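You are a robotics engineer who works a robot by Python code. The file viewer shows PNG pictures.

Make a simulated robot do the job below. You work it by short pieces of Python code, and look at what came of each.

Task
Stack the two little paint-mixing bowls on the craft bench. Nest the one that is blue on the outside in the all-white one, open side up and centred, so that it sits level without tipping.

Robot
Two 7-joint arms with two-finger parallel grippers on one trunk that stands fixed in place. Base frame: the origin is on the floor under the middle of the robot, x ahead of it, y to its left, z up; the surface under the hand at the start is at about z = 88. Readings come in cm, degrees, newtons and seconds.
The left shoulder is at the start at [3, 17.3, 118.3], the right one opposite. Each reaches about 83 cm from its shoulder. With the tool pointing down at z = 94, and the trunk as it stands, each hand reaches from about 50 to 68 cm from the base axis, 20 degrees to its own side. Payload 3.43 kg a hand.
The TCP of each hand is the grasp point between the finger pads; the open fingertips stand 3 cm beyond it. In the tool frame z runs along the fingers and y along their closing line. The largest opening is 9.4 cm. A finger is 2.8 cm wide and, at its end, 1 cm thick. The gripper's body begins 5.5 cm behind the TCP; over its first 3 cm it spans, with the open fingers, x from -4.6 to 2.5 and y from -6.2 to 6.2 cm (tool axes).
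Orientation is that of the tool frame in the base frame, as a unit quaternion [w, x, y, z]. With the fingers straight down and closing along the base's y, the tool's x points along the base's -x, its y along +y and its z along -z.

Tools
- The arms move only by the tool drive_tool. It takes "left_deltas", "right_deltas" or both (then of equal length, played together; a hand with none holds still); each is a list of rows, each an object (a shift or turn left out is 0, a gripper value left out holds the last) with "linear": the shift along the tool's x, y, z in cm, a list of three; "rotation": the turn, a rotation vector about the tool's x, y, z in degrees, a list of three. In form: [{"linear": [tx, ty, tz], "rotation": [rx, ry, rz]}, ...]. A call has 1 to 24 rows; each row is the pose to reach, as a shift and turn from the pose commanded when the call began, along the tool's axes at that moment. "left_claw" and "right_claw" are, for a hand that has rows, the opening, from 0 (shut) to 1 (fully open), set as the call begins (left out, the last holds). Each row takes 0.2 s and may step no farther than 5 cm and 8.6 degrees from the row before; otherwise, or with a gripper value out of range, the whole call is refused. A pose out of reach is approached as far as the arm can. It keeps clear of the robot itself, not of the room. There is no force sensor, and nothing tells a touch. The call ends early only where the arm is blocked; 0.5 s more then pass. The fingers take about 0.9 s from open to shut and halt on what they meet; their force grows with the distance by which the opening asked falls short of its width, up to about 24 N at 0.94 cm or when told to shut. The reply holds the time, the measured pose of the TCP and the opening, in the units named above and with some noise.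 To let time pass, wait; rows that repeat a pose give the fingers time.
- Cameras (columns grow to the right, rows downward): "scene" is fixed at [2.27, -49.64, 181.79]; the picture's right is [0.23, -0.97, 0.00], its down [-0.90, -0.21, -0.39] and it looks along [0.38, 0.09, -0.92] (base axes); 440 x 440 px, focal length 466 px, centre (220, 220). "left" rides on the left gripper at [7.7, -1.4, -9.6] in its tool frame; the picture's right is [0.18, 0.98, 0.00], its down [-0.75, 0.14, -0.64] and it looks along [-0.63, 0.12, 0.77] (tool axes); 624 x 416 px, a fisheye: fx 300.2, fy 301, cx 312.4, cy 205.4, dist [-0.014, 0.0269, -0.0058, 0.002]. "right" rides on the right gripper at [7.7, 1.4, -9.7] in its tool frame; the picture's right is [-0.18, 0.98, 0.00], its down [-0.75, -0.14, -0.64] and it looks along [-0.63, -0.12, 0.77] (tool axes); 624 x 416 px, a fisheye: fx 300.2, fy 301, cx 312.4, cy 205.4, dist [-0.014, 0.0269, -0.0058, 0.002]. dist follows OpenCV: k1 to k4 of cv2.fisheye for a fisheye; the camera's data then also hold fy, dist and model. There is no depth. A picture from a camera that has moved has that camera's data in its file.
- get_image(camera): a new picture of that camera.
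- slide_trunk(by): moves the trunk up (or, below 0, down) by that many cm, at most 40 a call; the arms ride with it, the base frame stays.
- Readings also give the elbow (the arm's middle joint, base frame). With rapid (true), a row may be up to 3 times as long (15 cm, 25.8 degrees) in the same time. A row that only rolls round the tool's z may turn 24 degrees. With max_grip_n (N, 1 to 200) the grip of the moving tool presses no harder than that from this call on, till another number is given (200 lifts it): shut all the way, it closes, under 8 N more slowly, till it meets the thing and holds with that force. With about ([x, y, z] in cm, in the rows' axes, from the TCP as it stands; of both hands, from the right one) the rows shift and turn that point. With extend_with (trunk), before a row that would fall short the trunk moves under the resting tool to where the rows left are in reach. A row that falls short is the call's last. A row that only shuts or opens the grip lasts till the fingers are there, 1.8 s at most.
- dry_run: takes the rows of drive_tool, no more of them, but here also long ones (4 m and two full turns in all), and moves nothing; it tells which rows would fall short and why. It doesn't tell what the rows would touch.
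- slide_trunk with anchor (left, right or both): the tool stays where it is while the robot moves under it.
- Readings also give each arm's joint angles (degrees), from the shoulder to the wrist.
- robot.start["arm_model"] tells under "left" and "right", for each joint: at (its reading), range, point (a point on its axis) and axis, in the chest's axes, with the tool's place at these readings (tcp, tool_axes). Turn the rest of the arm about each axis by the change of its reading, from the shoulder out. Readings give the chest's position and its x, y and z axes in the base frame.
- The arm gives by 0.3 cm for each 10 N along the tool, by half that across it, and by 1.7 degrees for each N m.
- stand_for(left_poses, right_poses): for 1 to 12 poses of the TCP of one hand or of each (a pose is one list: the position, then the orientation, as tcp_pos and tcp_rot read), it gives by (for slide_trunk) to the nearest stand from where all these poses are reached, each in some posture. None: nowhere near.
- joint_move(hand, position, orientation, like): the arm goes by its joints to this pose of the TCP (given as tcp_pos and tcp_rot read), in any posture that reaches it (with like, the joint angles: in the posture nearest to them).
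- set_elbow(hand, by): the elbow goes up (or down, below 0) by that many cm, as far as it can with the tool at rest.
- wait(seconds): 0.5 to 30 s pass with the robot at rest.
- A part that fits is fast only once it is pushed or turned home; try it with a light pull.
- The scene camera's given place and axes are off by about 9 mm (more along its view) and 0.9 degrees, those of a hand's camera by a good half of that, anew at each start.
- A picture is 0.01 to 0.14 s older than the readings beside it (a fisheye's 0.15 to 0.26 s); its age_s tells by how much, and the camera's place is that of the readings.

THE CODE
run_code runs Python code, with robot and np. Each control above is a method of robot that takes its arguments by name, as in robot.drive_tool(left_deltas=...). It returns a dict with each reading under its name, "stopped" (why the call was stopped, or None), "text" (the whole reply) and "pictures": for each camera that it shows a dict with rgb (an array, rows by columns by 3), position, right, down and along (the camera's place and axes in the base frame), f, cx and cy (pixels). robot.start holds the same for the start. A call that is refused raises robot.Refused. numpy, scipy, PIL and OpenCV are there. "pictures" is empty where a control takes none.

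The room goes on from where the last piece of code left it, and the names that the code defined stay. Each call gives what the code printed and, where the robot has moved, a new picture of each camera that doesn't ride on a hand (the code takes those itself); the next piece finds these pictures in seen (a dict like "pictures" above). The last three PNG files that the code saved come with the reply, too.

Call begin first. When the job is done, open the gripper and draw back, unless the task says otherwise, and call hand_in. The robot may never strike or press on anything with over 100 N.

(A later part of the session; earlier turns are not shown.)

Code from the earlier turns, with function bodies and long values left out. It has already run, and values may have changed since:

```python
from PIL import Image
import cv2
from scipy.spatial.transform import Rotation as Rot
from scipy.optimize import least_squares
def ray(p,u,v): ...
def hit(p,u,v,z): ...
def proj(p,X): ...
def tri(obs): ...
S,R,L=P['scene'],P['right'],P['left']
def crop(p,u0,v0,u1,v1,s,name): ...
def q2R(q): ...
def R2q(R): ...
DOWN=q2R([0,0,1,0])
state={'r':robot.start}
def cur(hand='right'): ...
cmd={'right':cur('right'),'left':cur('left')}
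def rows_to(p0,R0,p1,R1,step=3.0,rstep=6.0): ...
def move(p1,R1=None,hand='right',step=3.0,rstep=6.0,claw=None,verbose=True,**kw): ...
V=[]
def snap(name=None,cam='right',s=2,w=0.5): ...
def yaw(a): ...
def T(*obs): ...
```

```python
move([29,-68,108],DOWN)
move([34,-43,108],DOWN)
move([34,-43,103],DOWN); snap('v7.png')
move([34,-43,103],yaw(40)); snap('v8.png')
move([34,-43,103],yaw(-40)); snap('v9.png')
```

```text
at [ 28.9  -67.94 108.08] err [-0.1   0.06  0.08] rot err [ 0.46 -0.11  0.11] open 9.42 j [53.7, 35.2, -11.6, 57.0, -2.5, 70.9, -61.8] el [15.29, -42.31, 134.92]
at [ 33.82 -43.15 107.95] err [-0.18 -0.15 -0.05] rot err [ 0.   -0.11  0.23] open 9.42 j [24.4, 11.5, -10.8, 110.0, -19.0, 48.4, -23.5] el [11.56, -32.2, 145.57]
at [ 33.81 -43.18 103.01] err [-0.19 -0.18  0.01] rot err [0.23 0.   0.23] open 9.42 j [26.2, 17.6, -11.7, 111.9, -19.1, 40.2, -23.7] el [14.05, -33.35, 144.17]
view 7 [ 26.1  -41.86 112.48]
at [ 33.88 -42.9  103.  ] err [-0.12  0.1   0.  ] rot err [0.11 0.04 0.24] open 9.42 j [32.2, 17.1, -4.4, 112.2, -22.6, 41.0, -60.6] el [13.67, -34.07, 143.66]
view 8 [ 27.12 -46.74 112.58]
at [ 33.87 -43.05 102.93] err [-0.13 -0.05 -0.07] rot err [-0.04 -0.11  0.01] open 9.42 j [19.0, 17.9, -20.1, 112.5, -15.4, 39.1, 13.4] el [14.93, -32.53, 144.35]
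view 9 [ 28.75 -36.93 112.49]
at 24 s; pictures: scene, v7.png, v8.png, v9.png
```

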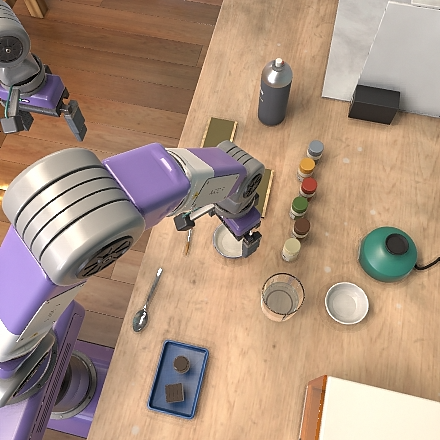

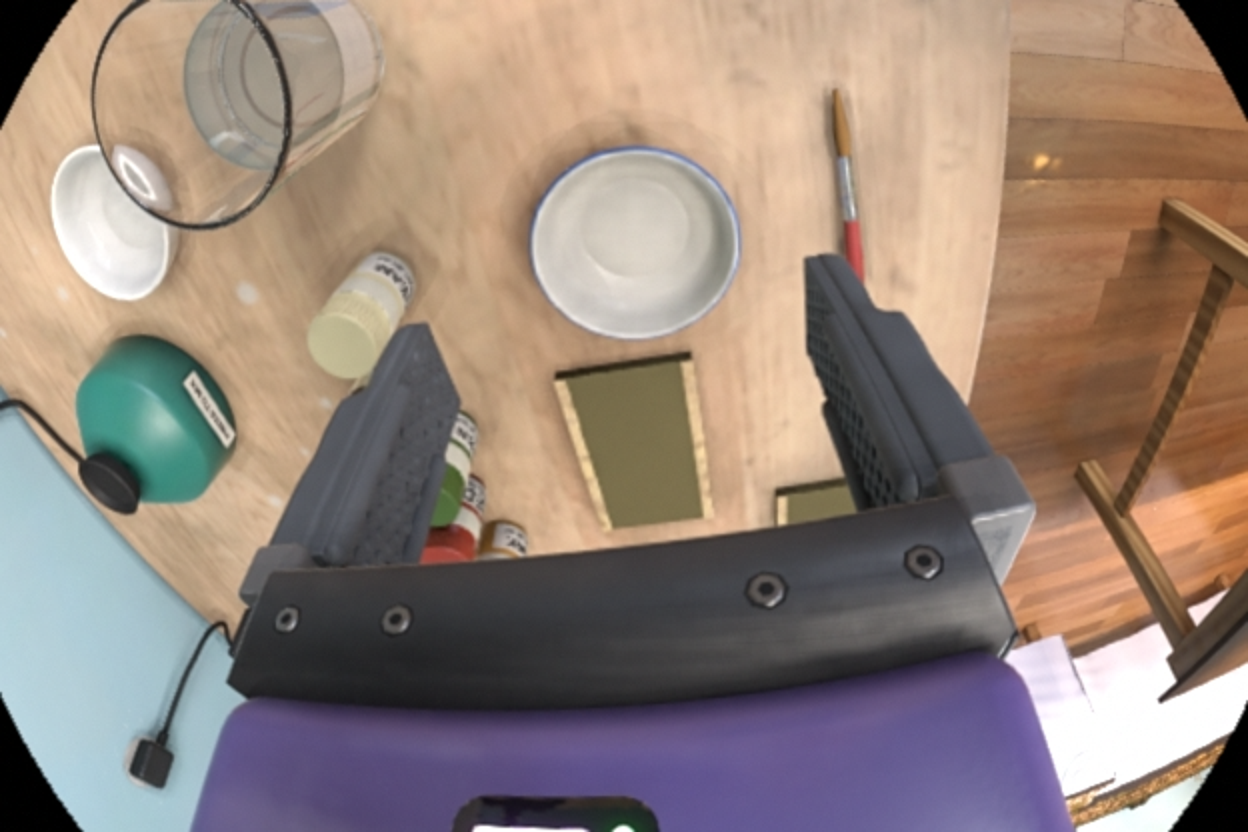

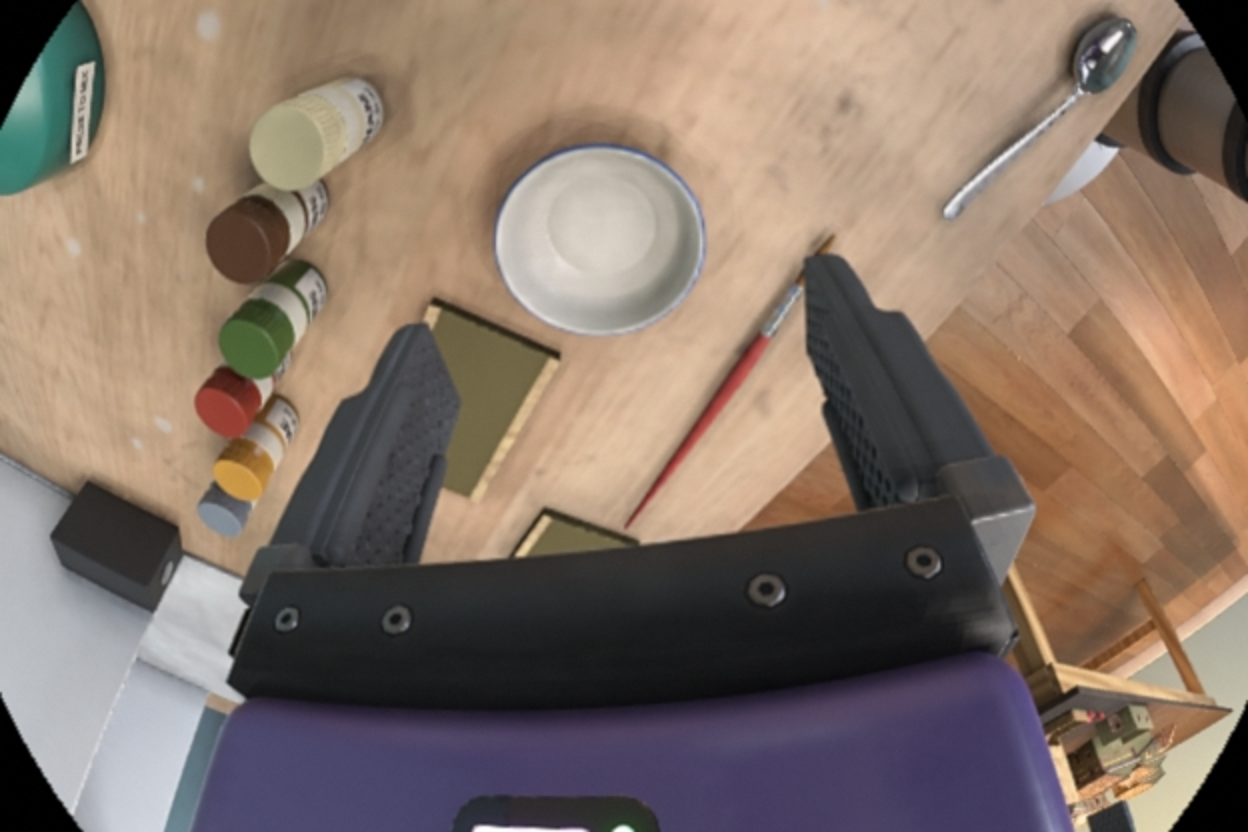

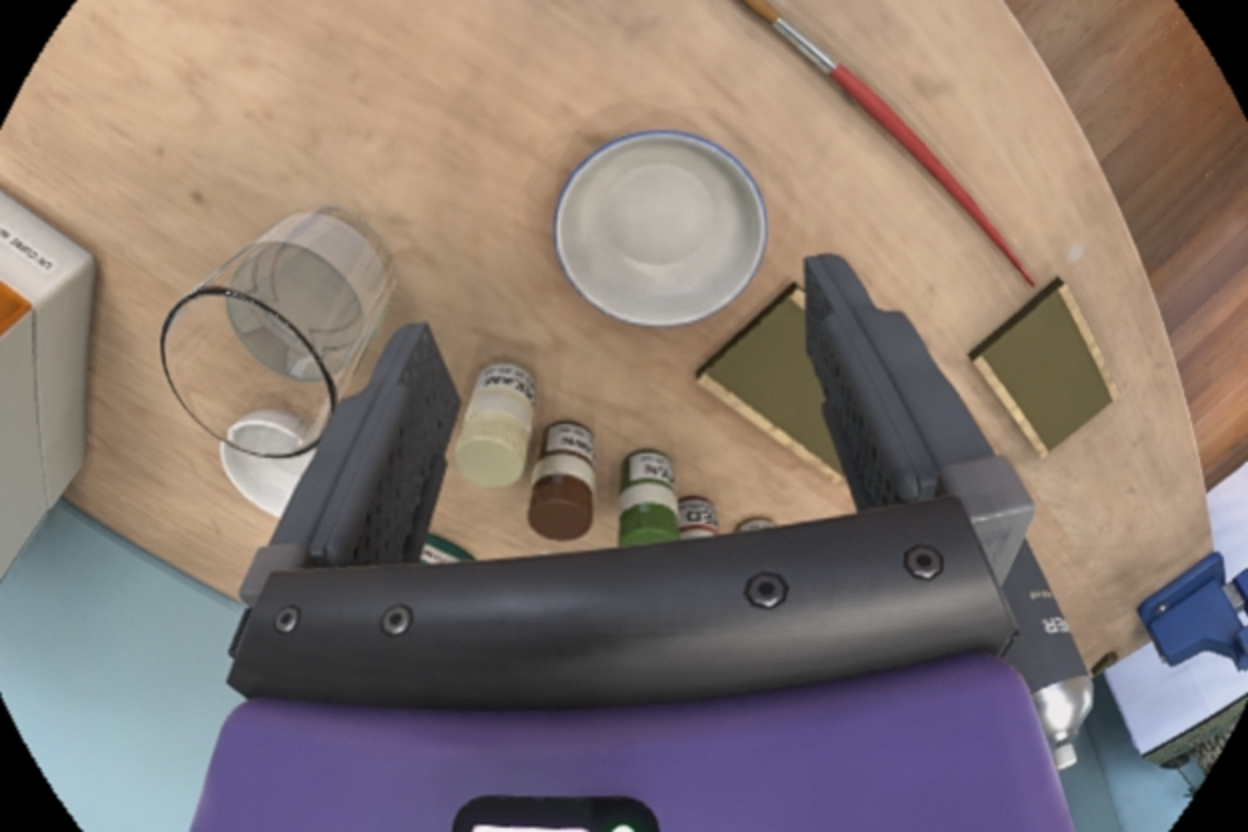

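```python
from scipy.ndimage import map_coordinates, gaussian_filter1d
def circ(c,r,n=72,a=None):
    if a is None: a=np.linspace(0,2*np.pi,n,endpoint=False)
    return np.c_[c[0]+r*np.cos(a),c[1]+r*np.sin(a),np.full(len(a),c[2])]
def edgepts(p,c,r,w=6,n=72,far_only=False):
    a=np.linspace(0,2*np.pi,n,endpoint=False)
    uv=proj(p,circ(c,r,a=a)); uv2=proj(p,circ(c,r,a=a+0.01)); t=uv2-uv; t/=np.linalg.norm(t,axis=1)[:,None]
    nr=np.c_[t[:,1],-t[:,0]]; c0=proj(p,c)[0]; nr*=np.sign(((uv-c0)*nr).sum(1))[:,None]
    im=p['rgb'].astype(float); g=(im[...,0]-im[...,2])/(im.sum(2)+30)*3
    s=np.arange(-w,w+.01,.25); out=[]
    for i in range(n):
        X=circ(c,r,a=a[i:i+1])[0]; d=p['position']-X; rad=np.array([np.cos(a[i]),np.sin(a[i]),0])
        if np.degrees(np.arctan2(d@rad,d[2]))>14: continue
        q=uv[i]+s[:,None]*nr[i]
        if q.min()<2 or q[:,0].max()>621 or q[:,1].max()>413: continue
        pr=map_coordinates(g,[q[:,1],q[:,0]],order=1); dg=gaussian_filter1d(pr,3,order=1)
        k=dg.argmax()
        if 2<k<len(s)-3 and pr[-3:].mean()>0.2 and pr[:3].mean()<0.2: out.append(q[k])
    return np.array(out).reshape(-1,2)
B={'blue':[36.09,-42.94,90.4,4.1],'white':[28.0,-67.74,90.4,4.3]}
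use={'blue':[0,1,3,4,7,8,9],'white':[0,1,2,3,4,5,6]}
def rays(p,uv): return np.array([ray(p,u,v) for u,v in uv])
def camfix(p,m):
    # m: mount error (rotvec deg in cam axes, shift cm in cam axes)
    A=np.c_[p['right'],p['down'],p['along']]
    A2=A@Rot.from_rotvec(m[:3],degrees=True).as_matrix()
    q=dict(p); q['right'],q['down'],q['along']=A2.T; q['position']=p['position']+A@m[3:6]; return q
def camrays(p,uv):
    q=dict(p); q['right'],q['down'],q['along']=np.eye(3); return rays(q,uv)
def circres(q,cr,b):
    d=cr@np.array([q['right'],q['down'],q['along']]); t=(b[2]-q['position'][2])/d[:,2]
    X=q['position']+d*t[:,None]; return (np.hypot(X[:,0]-b[0],X[:,1]-b[1])-b[3])/t*300
for it in range(2):
  for k in B:
    E=[(i,edgepts(V[i],np.array(B[k][:3]),B[k][3],w=6 if it==0 else 5)) for i in use[k]]
    C=[(i,camrays(V[i],e)) for i,e in E if len(e)]
    f=lambda b:np.concatenate([circres(V[i],c,b) for i,c in C])
    s=least_squares(f,B[k],loss='soft_l1'); B[k]=s.x
    print(k,s.x.round(2),np.abs(s.fun).mean().round(2),[len(e) for i,e in E])
# table features
def ortho(p,z=87.9,x0=5,x1=65,y0=-90,y1=-25,s=12):
    xs=np.arange(x0,x1,1/s); ys=np.arange(y0,y1,1/s); Y,X=np.meshgrid(ys,xs)
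    uv=proj(p,np.c_[X.ravel(),Y.ravel(),np.full(X.size,z)]).astype(np.float32)
    mu=uv[:,0].reshape(X.shape); mv=uv[:,1].reshape(X.shape)
    return cv2.remap(p['rgb'],mu,mv,cv2.INTER_CUBIC),mu,mv
Image.fromarray(np.hstack([ortho(V[i])[0] for i in (2,7)])).save('o.png')
```

```text
blue [ 35.94 -43.06  91.01   4.21] 1.12 [72, 54, 45, 44, 60, 54, 51]
white [ 27.87 -67.78  90.91   4.25] 0.97 [49, 47, 53, 72, 72, 53, 72]
blue [ 35.88 -43.08  91.13   4.21] 1.24 [72, 54, 45, 44, 66, 72, 72]
white [ 27.86 -67.79  90.94   4.25] 1.09 [49, 47, 53, 72, 72, 68, 72]
at 24 s; pictures: o.png
```

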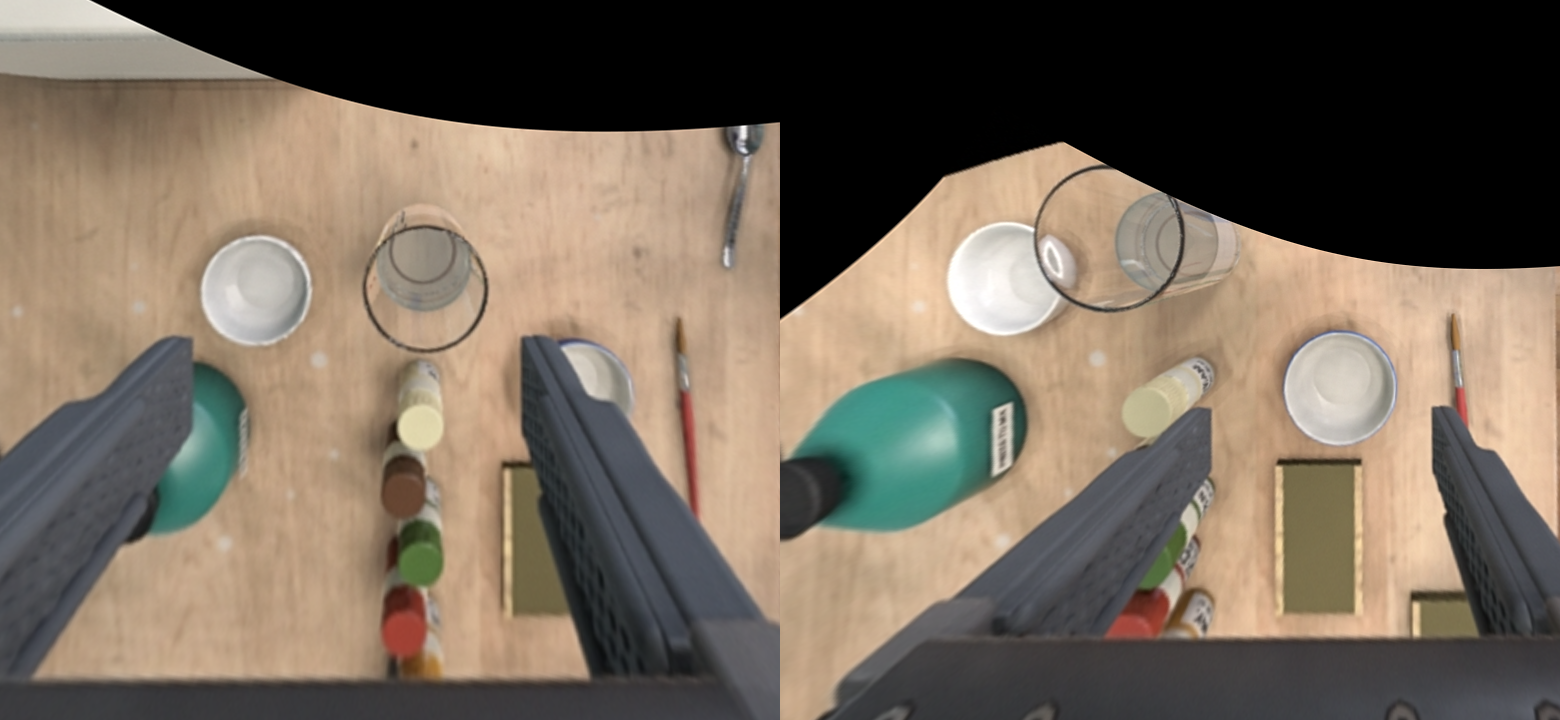

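```python
# hand-picked table marks (2x px), refined by correlation in ortho views
marks={'s1':[35.01,-63.55],'s2':[30.53,-78.52]}
for n,(i,u,v) in {'s3':(6,230,66),'s4':(6,964,74),'s5':(6,616,407),'s6':(8,845,103),'s7':(4,631,481),'s8':(9,1075,253),'s9':(8,763,398),'s10':(9,930,83)}.items():
    marks[n]=hit(V[i],u/2,v/2,87.9)[:2].tolist()
print({k:np.round(v,1).tolist() for k,v in marks.items()})
def patch(p,c,h,s=12,z=87.9):
    g=np.arange(-h,h+1)/s; Y,X=np.meshgrid(g+c[1],g+c[0])
    uv=proj(p,np.c_[X.ravel(),Y.ravel(),np.full(X.size,z)]).astype(np.float32)
    im=cv2.remap(p['rgb'],uv[:,0].reshape(X.shape),uv[:,1].reshape(X.shape),cv2.INTER_CUBIC).astype(np.float32)
    return im
def hp(im):
    g=im[...,2]*0.6+im[...,1]*0.4; return cv2.GaussianBlur(g,(0,0),1.2)/ (cv2.GaussianBlur(g,(0,0),8)+1)
ref={'s1':4,'s2':6,'s3':6,'s4':6,'s5':6,'s6':8,'s7':4,'s8':9,'s9':8}
OBS=[]
for n,ri in ref.items():
    c=marks[n]; t=hp(patch(V[ri],c,24))[10:-10,10:-10]; l=[]
    for i,p in enumerate(V):
        im=patch(p,c,34)
        core=im[20:-20,20:-20]
        if (core[...,0]-core[...,2]<-5).mean()>0.05 or core.mean()<90 or core.min()<50: continue
        m=cv2.matchTemplate(hp(im)[10:-10,10:-10],t,cv2.TM_CCOEFF_NORMED); a,b=np.unravel_index(m.argmax(),m.shape)
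        if m.max()<0.7 or min(a,b)==0 or max(a,b)==m.shape[0]-1: continue
        da=.5*(m[a-1,b]-m[a+1,b])/(m[a-1,b]-2*m[a,b]+m[a+1,b]); db=.5*(m[a,b-1]-m[a,b+1])/(m[a,b-1]-2*m[a,b]+m[a,b+1])
        X=[c[0]+(a+da-10)/12,c[1]+(b+db-10)/12,87.9]; OBS.append((n,i,proj(p,X)[0])); l.append(i)
    print(n,l)
names=list(ref)
def bundle(C,nv):
    def unpack(x):
        m=x[:6]; zt=x[6]; bb={'blue':x[7:11],'white':x[11:15]}; pts=x[15:15+2*len(names)].reshape(-1,2); pv=x[15+2*len(names):].reshape(nv,6); return m,zt,bb,pts,pv
    def f(x):
        m,zt,bb,pts,pv=unpack(x); Q=[camfix(V[i],m+pv[i]) for i in range(nv)]
        r=[m[:3]/0.4,m[3:]/0.35,(pv[:,:3]/0.1).ravel(),(pv[:,3:]/0.04).ravel()]
        for n,i,uv in OBS: r.append((proj(Q[i],np.r_[pts[names.index(n)],zt])[0]-uv)/0.4)
        for k,i,c in C: r.append(circres(Q[i],c,bb[k])/1.2)
        return np.concatenate(r)
    x0=np.r_[np.zeros(6),87.9,B['blue'],B['white'],np.array([marks[n] for n in names]).ravel(),np.zeros(nv*6)]
    s=least_squares(f,x0,loss='soft_l1'); cov=np.linalg.inv(s.jac.T@s.jac)
    print('sd',np.sqrt(np.diag(cov))[:15].round(2),'res',np.abs(s.fun).mean())
    return unpack(s.x)
C=[(k,i,camrays(V[i],edgepts(V[i],B[k][:3],B[k][3],w=5))) for k in B for i in use[k]]
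M,zt,bb,pts,pv=bundle(C,len(V)); print(M.round(2),zt,bb)
def show(i,circs,box,s=6,m=None):
    p=camfix(V[i],M+(pv[i] if i<len(pv) else 0)); u0,v0,u1,v1=box
    im=cv2.resize(p['rgb'][v0:v1,u0:u1],None,fx=s,fy=s,interpolation=cv2.INTER_CUBIC).copy()
    for b in circs:
        for u,v in proj(p,circ(b[:3],b[3],48)): cv2.circle(im,(int((u-u0+.5)*s),int((v-v0+.5)*s)),2,(255,0,0),-1)
    return im
Image.fromarray(np.hstack([show(7,[bb['blue']],(250,55,385,185)),show(4,[bb['white']],(245,5,380,135))])).save('o.png')
Image.fromarray(np.hstack([show(4,[bb['blue']],(495,80,595,180),8),show(7,[bb['white']],(10,60,110,160),8)])).save('o2.png')
```

```text
{'s1': [35.0, -63.6], 's2': [30.5, -78.5], 's3': [30.9, -88.6], 's4': [16.9, -55.5], 's5': [42.8, -62.2], 's6': [26.1, -36.7], 's7': [50.1, -71.5], 's8': [53.6, -29.1], 's9': [40.7, -30.4], 's10': [40.4, -30.7]}
s1 [0, 1, 2, 3, 4, 5, 6, 7]
s2 [0, 1, 2, 3, 4, 5, 6, 7]
s3 [0, 1, 2, 3, 4, 6]
s4 [2, 6, 9]
s5 [0, 2, 3, 4, 5, 6, 8]
s6 [1, 2, 3, 4, 6, 8]
s7 [2, 3, 4, 8]
s8 [9]
s9 [0, 2, 3, 4, 7, 8, 9]
sd [0.12 0.09 0.11 0.06 0.29 0.34 0.44 0.06 0.06 0.44 0.01 0.06 0.06 0.44
 0.01] res 0.20771437339668197
[ 0.32 -0.34  0.14  0.27 -0.23 -0.19] 87.63918103808625 {'blue': array([ 35.72830083, -42.85261032,  90.61178205,   4.29099141]), 'white': array([ 27.46865625, -67.66629184,  90.66272235,   4.28201065])}
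at 24 s; pictures: o.png, o2.png
```

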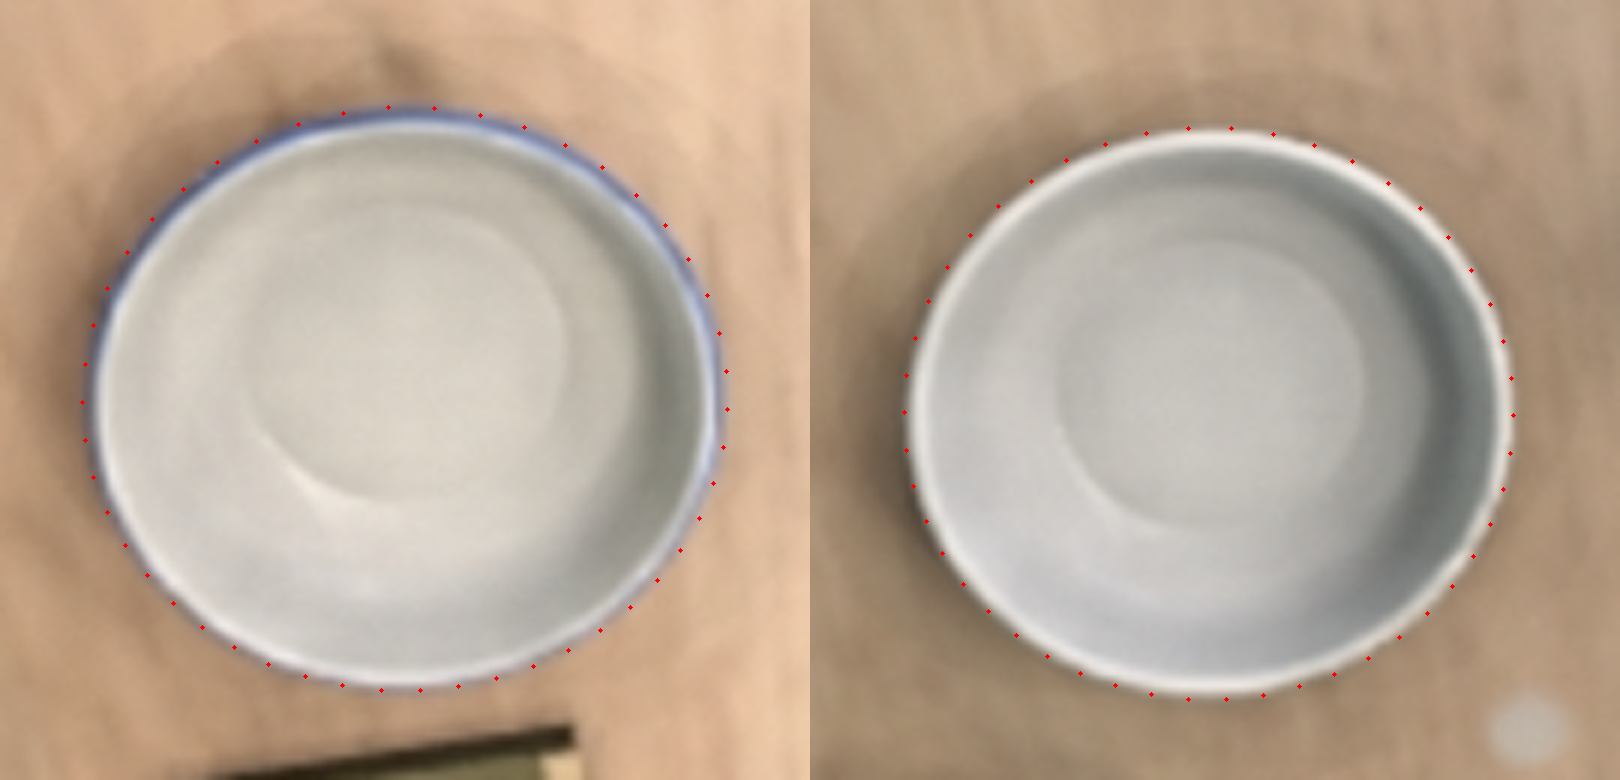

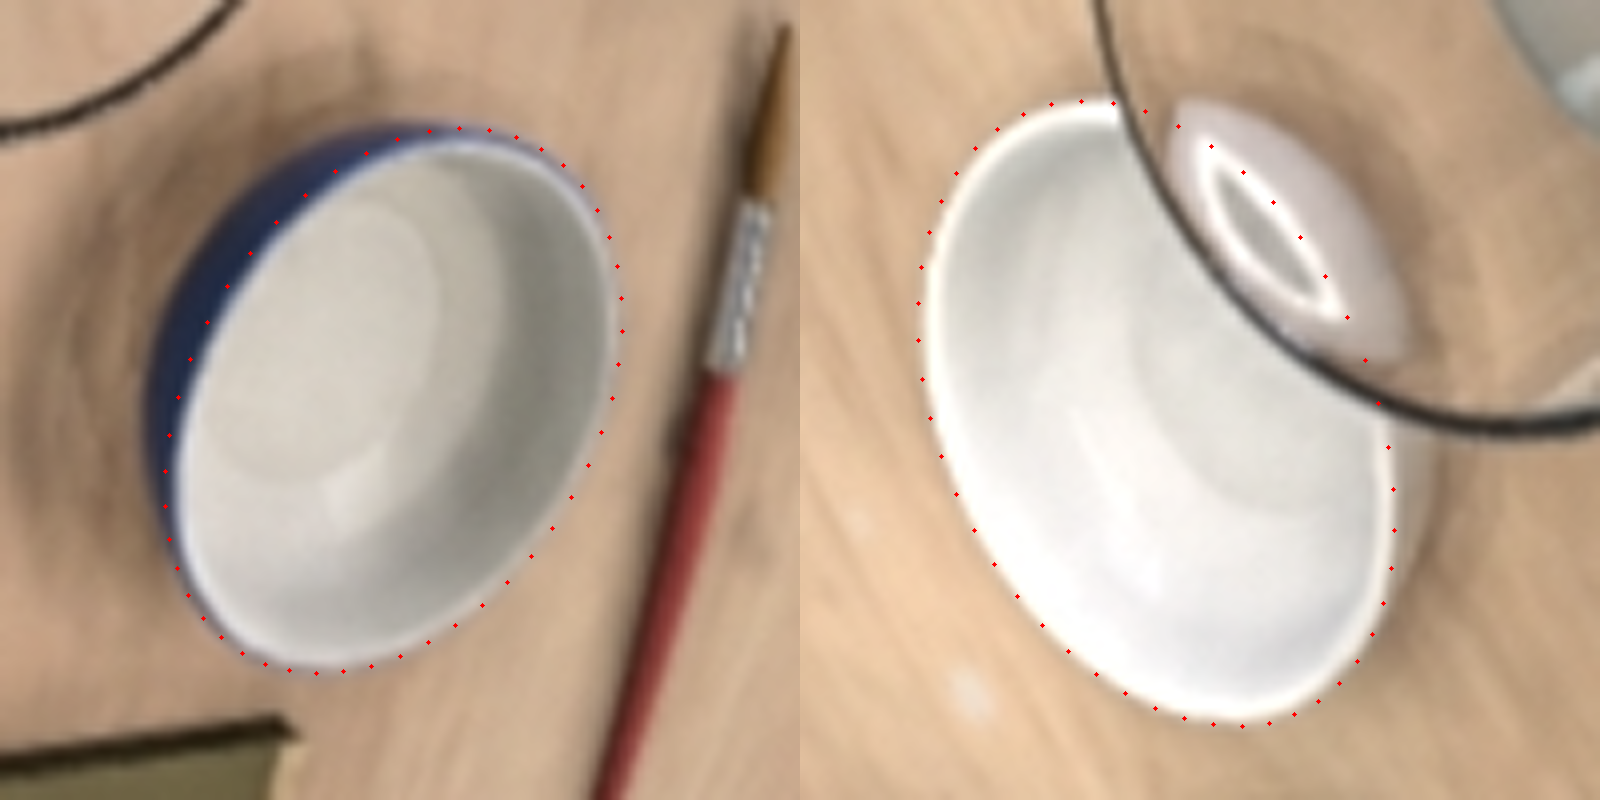

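```python
def tilt(ax,a,R=None): return Rot.from_euler(ax,a,degrees=True)*(DOWN if R is None else R)
move([33,-43,105],DOWN)
move([31,-43,104],tilt('y',-30)); snap('v10.png')
move([38,-43,106],tilt('y',15)); snap()
move([34,-45,106],tilt('x',-25)); snap('v12.png')
move([34,-43,106],tilt('x',20)); snap('v13.png')
move([34,-43,105],DOWN); snap()
```

```text
at [ 32.72 -43.05 105.04] err [-0.28 -0.05  0.04] rot err [-0.11  0.11  0.34] open 9.42 j [24.4, 13.7, -13.1, 113.5, -19.4, 42.5, -24.0] el [12.82, -32.64, 145.14]
at [ 30.81 -42.95 103.92] err [-0.19  0.05 -0.08] rot err [ 0.33 -0.13  0.09] open 9.42 j [58.8, 5.1, 6.3, 132.8, 54.5, 15.1, -108.0] el [6.64, -33.27, 146.31]
view 10 [ 19.25 -41.52 108.41]
at [ 37.93 -43.07 105.89] err [-0.07 -0.07 -0.11] rot err [ 0.34  0.06 -0.04] open 9.42 j [16.3, 28.0, -16.4, 91.7, -18.5, 65.7, -20.2] el [20.02, -32.54, 141.28]
view 11 [ 32.92 -41.58 117.14]
at [ 33.98 -45.05 106.  ] err [-0.02 -0.05  0.  ] rot err [0.04 0.25 0.06] open 9.42 j [0.6, 15.0, -30.0, 120.8, -58.3, 37.5, 17.0] el [14.02, -29.43, 146.2]
view 12 [ 26.18 -39.68 114.15]
at [ 33.84 -42.98 106.04] err [-0.16  0.02  0.04] rot err [ 0.39 -0.25  0.07] open 9.42 j [32.0, 20.2, -13.5, 99.4, 5.6, 61.2, -47.7] el [14.82, -35.07, 142.76]
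view 13 [ 26.   -44.92 115.49]
at [ 33.88 -43.1  104.96] err [-0.12 -0.1  -0.04] rot err [ 0.   -0.23  0.  ] open 9.42 j [18.6, 15.4, -19.1, 111.6, -16.3, 42.8, -25.7] el [13.71, -32.33, 144.9]
view 14 [ 26.03 -41.64 114.51]
at 37 s; pictures: scene, v10.png, v12.png, v13.png
```

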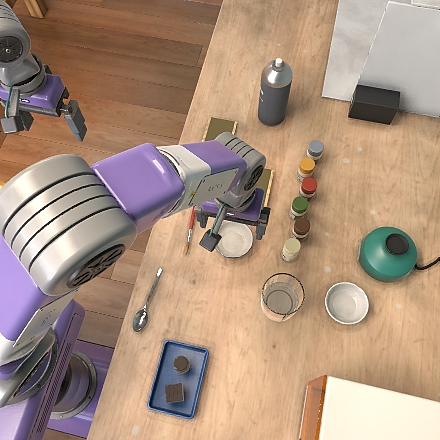

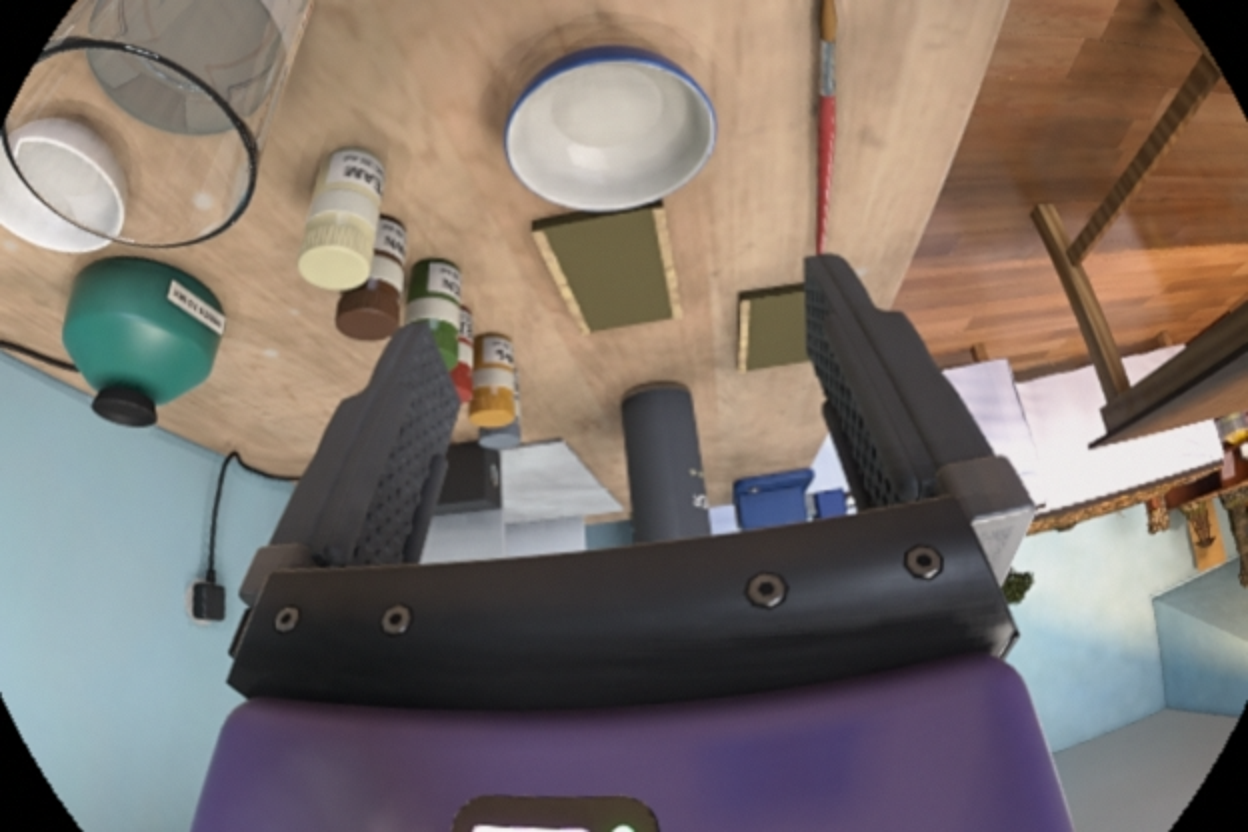

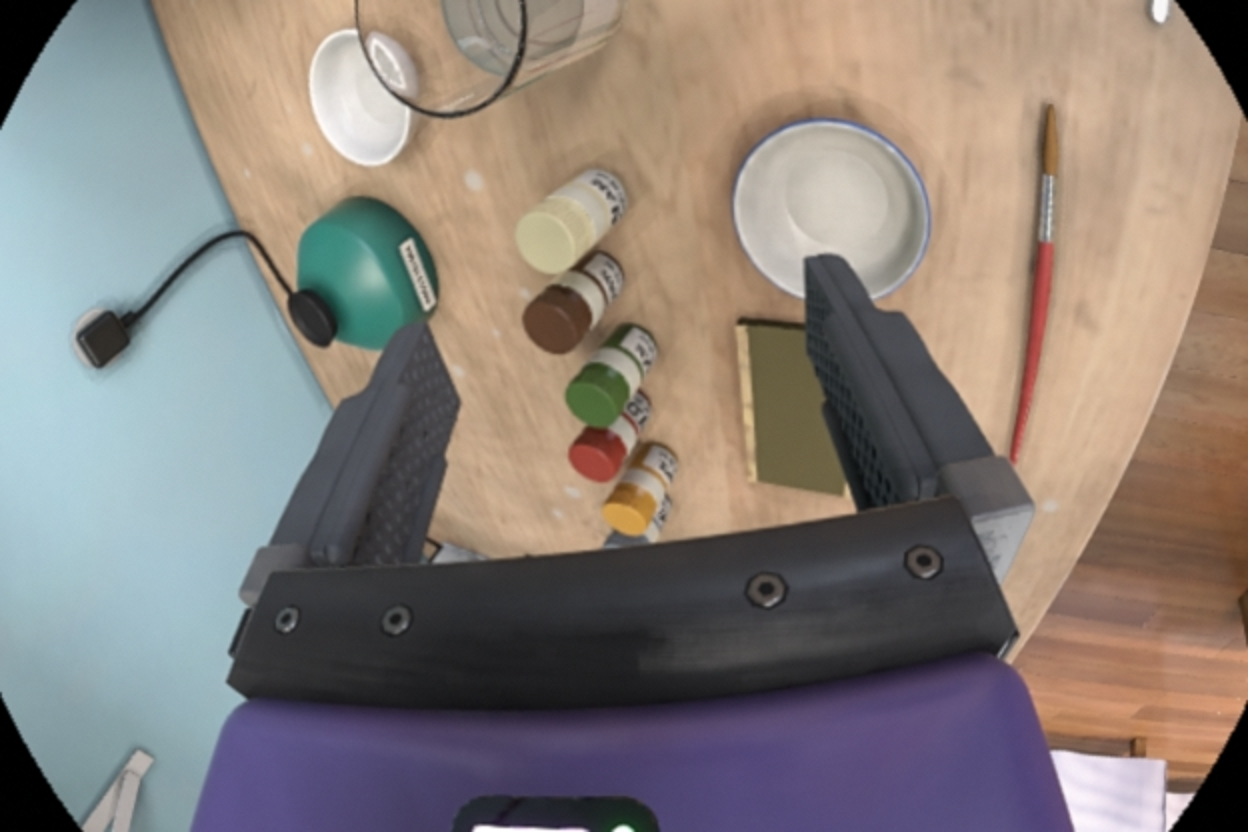

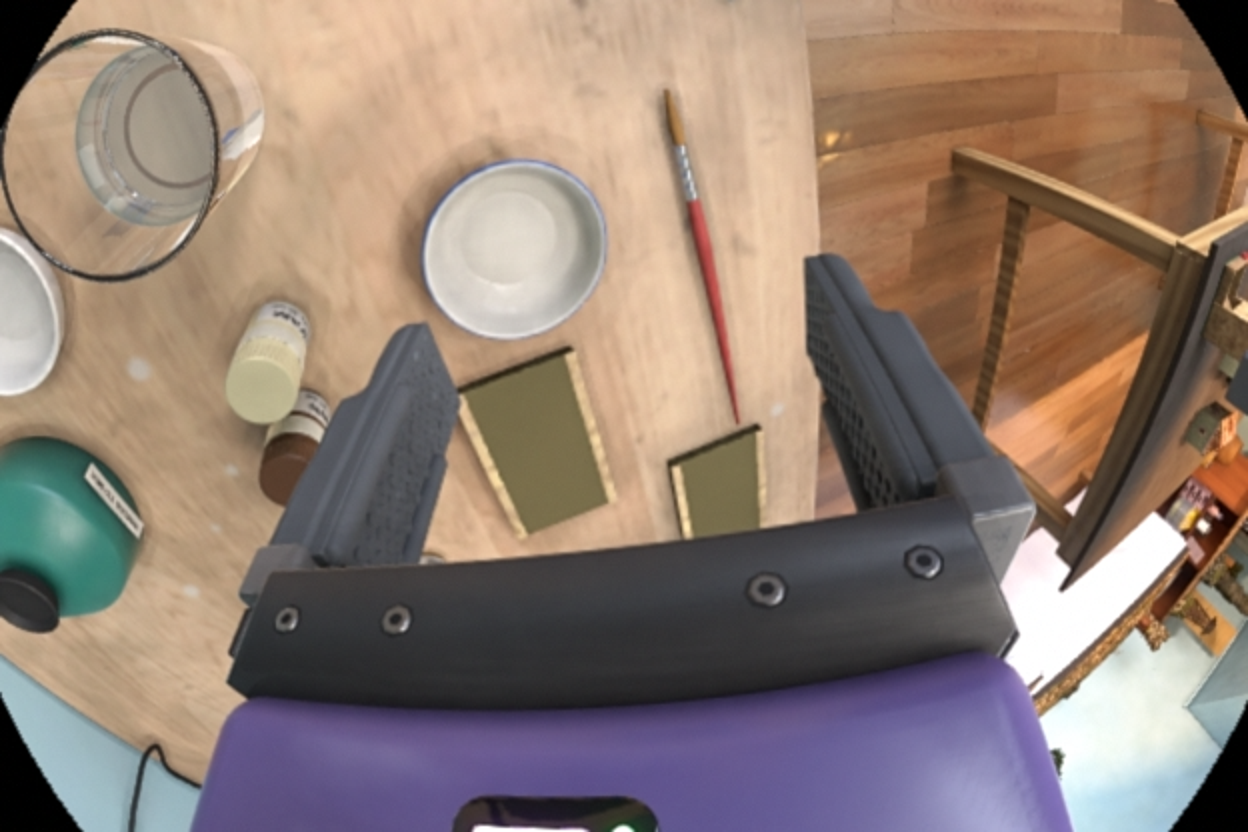

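```python
ref['s8']=9
OBS=[o for o in OBS if o[1]<10]
for n,ri in ref.items():
    c=pts[names.index(n)]; t=hp(patch(camfix(V[ri],M+pv[ri]),c,24,z=zt))[10:-10,10:-10]; l=[]
    for i in range(10,len(V)):
        p=camfix(V[i],M)
        im=patch(p,c,34,z=zt); core=im[20:-20,20:-20]
        if (core[...,0]-core[...,2]<-5).mean()>0.05 or core.mean()<90 or core.min()<50: continue
        m=cv2.matchTemplate(hp(im)[10:-10,10:-10],t,cv2.TM_CCOEFF_NORMED); a,b=np.unravel_index(m.argmax(),m.shape)
        if m.max()<0.7 or min(a,b)==0 or max(a,b)==m.shape[0]-1: continue
        da=.5*(m[a-1,b]-m[a+1,b])/(m[a-1,b]-2*m[a,b]+m[a+1,b]); db=.5*(m[a,b-1]-m[a,b+1])/(m[a,b-1]-2*m[a,b]+m[a,b+1])
        X=[c[0]+(a+da-10)/12,c[1]+(b+db-10)/12,zt]; OBS.append((n,i,proj(p,X)[0])); l.append(i)
    print(n,l)
use['blue']=[0,1,3,4,7,8,9,10,11,12,13,14]
C=[(k,i,camrays(V[i],edgepts(camfix(V[i],M),bb[k][:3],bb[k][3],w=5))) for k in B for i in use[k]]
C=[c for c in C if len(c[2])]
M,zt,bb,pts,pv=bundle(C,len(V)); print(M.round(2),zt,bb)
# fingertips in tool frame
def toolcam(p,m=None):
    q=camfix(p,M if m is None else m); t,Rr=p['tcp']; q=dict(q)
    for k in('right','down','along'): q[k]=Rr.inv().apply(q[k])
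    q['position']=Rr.inv().apply(q['position']-t); return q
q=toolcam(V[14]); print(q['position'])
for u,v,y in [(428,323,-4.71),(461,402,-4.71),(805,258,4.71),(806,345,4.71)]:
    d=ray(q,u/2-.25,v/2-.25); print(hit(q,u/2-.25,v/2-.25,3).round(2), (q['position']+d*(y-q['position'][1])/d[1]).round(2))
crop(V[14],160,110,480,290,5,'a.png')
```

```text
s1 [11, 12, 13, 14]
s2 [11, 12, 14]
s3 [11, 12, 14]
s4 []
s5 [13]
s6 []
s7 [10, 13]
s8 [12, 13]
s9 [10, 11, 12, 13, 14]
sd [0.1  0.08 0.09 0.06 0.07 0.08 0.09 0.05 0.05 0.09 0.01 0.06 0.06 0.1
 0.01] res 0.23024297581271355
[ 0.4  -0.31  0.1   0.28  0.04 -0.44] 87.99675538930657 {'blue': array([ 35.71694962, -42.8358279 ,  90.97228956,   4.28535888]), 'white': array([ 27.46939592, -67.64985076,  91.03087422,   4.27799875])}
[ 7.99608127  1.77613661 -9.9409624 ]
[ 1.46 -4.77  3.  ] [ 1.51 -4.71  2.89]
[-1.2 -4.8  3. ] [-1.08 -4.71  2.83]
[1.47 4.86 3.  ] [1.79 4.71 2.36]
[-1.07  4.82  3.  ] [-0.75  4.71  2.55]
at 37 s; pictures: a.png
```

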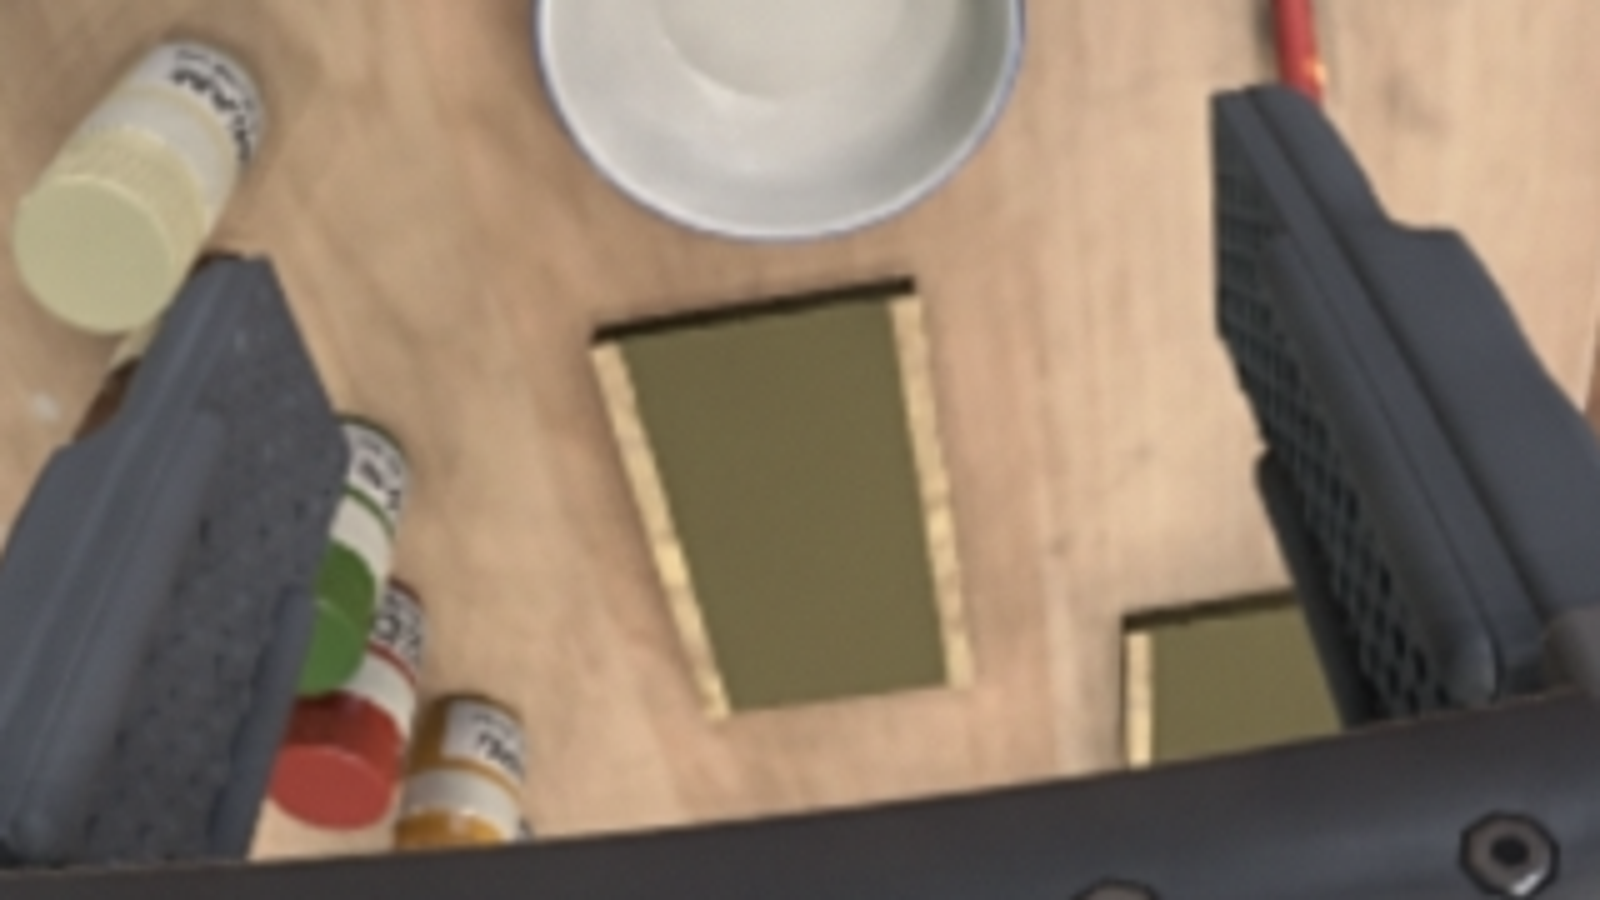

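```python
RG=yaw(-20)
bx,by=bb['blue'][:2]; wx,wy=bb['white'][:2]
print(robot.stand_for(right_poses=[[bx,by,93.3]+R2q(RG),[wx,wy,94]+R2q(RG),[wx,wy,108]+R2q(RG)])['text'])
def avgpose(n=4):
    ps=[];rs=[]
    for _ in range(n):
        r=robot.wait(seconds=0.5); state['r']=r; ps.append(r['right_tcp_pos']); rs.append(q2R(r['right_tcp_rot']).as_quat())
    return np.mean(ps,0),Rot.from_quat(rs).mean()
def settle(p,R,n=2):
    for _ in range(n):
        pm,Rm=avgpose(); e=pm-p; er=(Rm*R.inv()).as_rotvec(degrees=True)
        print('settle err',e.round(2),er.round(2))
        if np.abs(e).max()<0.06 and np.abs(er).max()<0.3: break
        cmd['right']=(pm,Rm); move(p,R,verbose=False)
    cmd['right']=(np.array(p,float),R)
move([bx,by,100],RG); settle(np.array([bx,by,100]),RG)
move([bx,by,95.5],RG,step=1.5); settle(np.array([bx,by,95.5]),RG)
p=snap('a.png')
def fitrim(p,b,fixr=True,w=5):
    q=camfix(p,M); e=edgepts(q,np.array(b[:3]),b[3],w=w); c=camrays(p,e)
    if fixr: s=least_squares(lambda x:circres(q,c,np.r_[x,b[3]]),b[:3],loss='soft_l1')
    else: s=least_squares(lambda x:circres(q,c,np.r_[x[:2],b[2],x[2]]),np.r_[b[:2],b[3]],loss='soft_l1')
    return s.x.round(2),len(e),np.abs(s.fun).mean().round(2)
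print(fitrim(p,bb['blue']),fitrim(p,bb['blue'],False))
Image.fromarray(show(len(V)-1,[bb['blue']],(180,70,450,290),4)).save('b.png')
```

```text
by: 0.0
at [ 35.42 -42.79  99.95] err [-0.3   0.05 -0.05] rot err [0.38 0.17 0.08] open 9.42 j [17.5, 24.3, -22.2, 109.8, -11.7, 36.2, -8.3] el [18.16, -32.74, 142.39]
settle err [-0.31  0.05 -0.05] [0.38 0.17 0.19]
settle err [0.21 0.1  0.07] [-0.34  0.06  0.19]
at [ 35.86 -43.03  95.35] err [ 0.14 -0.19 -0.15] rot err [-0.06 -0.34 -0.28] open 9.42 j [20.4, 30.5, -21.2, 109.7, -10.3, 29.1, -9.0] el [20.31, -33.82, 140.18]
settle err [ 0.05 -0.08 -0.1 ] [-0.09 -0.33 -0.28]
settle err [ 0.09 -0.05  0.12] [0.27 0.19 0.19]
view 15 [ 28.92 -38.76 105.04]
Traceback (most recent call last):
  File "code11", line 25, in <module>
    print(fitrim(p,bb['blue']),fitrim(p,bb['blue'],False))
          ~~~~~~^^^^^^^^^^^^^^
  File "code11", line 22, in fitrim
    if fixr: s=least_squares(lambda x:circres(q,c,np.r_[x,b[3]]),b[:3],loss='soft_l1')
               ~~~~~~~~~~~~~^^^^^^^^^^^^^^^^^^^^^^^^^^^^^^^^^^^^^^^^^^^^^^^^^^^^^^^^^^
  File "code11", line 22, in <lambda>
    if fixr: s=least_squares(lambda x:circres(q,c,np.r_[x,b[3]]),b[:3],loss='soft_l1')
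                                      ~~~~~~~^^^^^^^^^^^^^^^^^^^
  File "code7", line 32, in circres
    d=cr@np.array([q['right'],q['down'],q['along']]); t=(b[2]-q['position'][2])/d[:,2]
      ~~^~~~~~~~~~~~~~~~~~~~~~~~~~~~~~~~~~~~~~~~~~~~
ValueError: matmul: Input operand 1 has a mismatch in its core dimension 0, with gufunc signature (n?,k),(k,m?)->(n?,m?) (size 3 is different from 0)
at 50 s; pictures: scene, a.png
```

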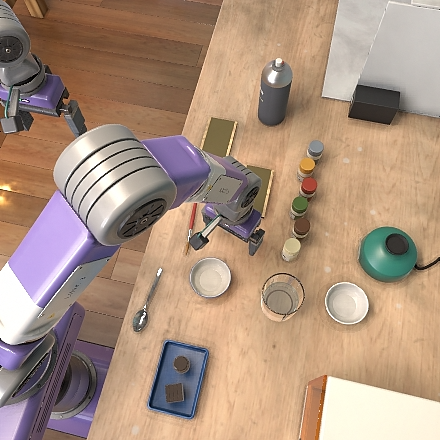

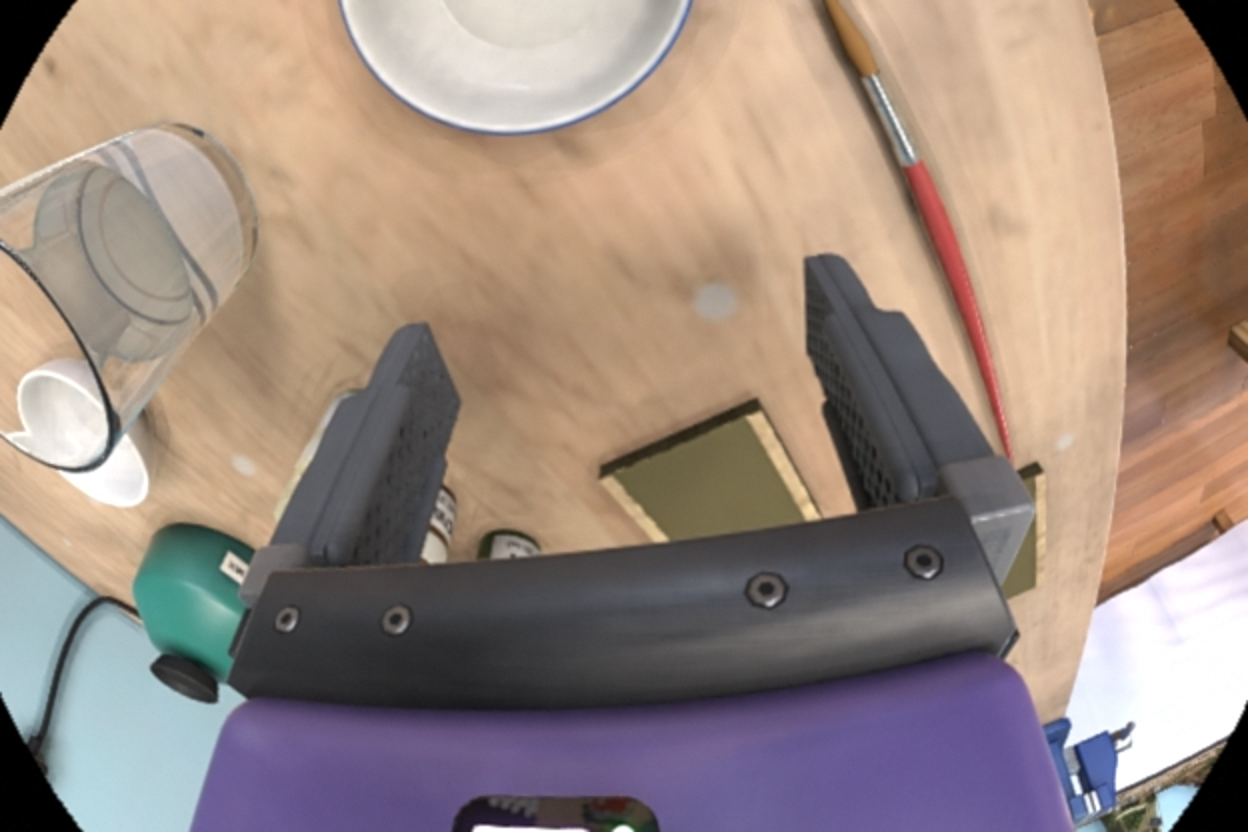

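```python
move([bx,by,104],RG)
g=hit(seen['scene'],209.5,278,91)-hit(S,233,239.3,91)+bb['blue'][:3]; print(g)
move([27,-40,106],RG); p1=snap('a.png')
print(fitrim(p1,np.r_[g,4.285],w=10))
s=robot.get_image(camera='scene')['pictures']['scene']
Image.fromarray(np.hstack([S['rgb'],s['rgb']])).resize((1760,880),Image.BICUBIC).save('b.png')
```

```text
at [ 35.56 -42.8  103.83] err [-0.16  0.04 -0.17] rot err [-0.11  0.02 -0.28] open 9.42 j [14.5, 19.3, -23.4, 109.2, -13.3, 41.7, -6.5] el [16.16, -32.03, 144.4]
[ 26.53056183 -40.07446478  90.97228956]
at [ 26.8  -39.94 106.17] err [-0.2   0.06  0.17] rot err [-0.25 -0.07 -0.15] open 9.42 j [11.5, 2.9, -26.9, 127.8, -23.4, 39.0, -1.1] el [7.46, -30.76, 147.6]
view 16 [ 20.06 -35.88 115.62]
(array([ 26.69, -40.15,  90.98]), 72, np.float64(0.21))
at 53 s; pictures: scene, a.png, b.png
```

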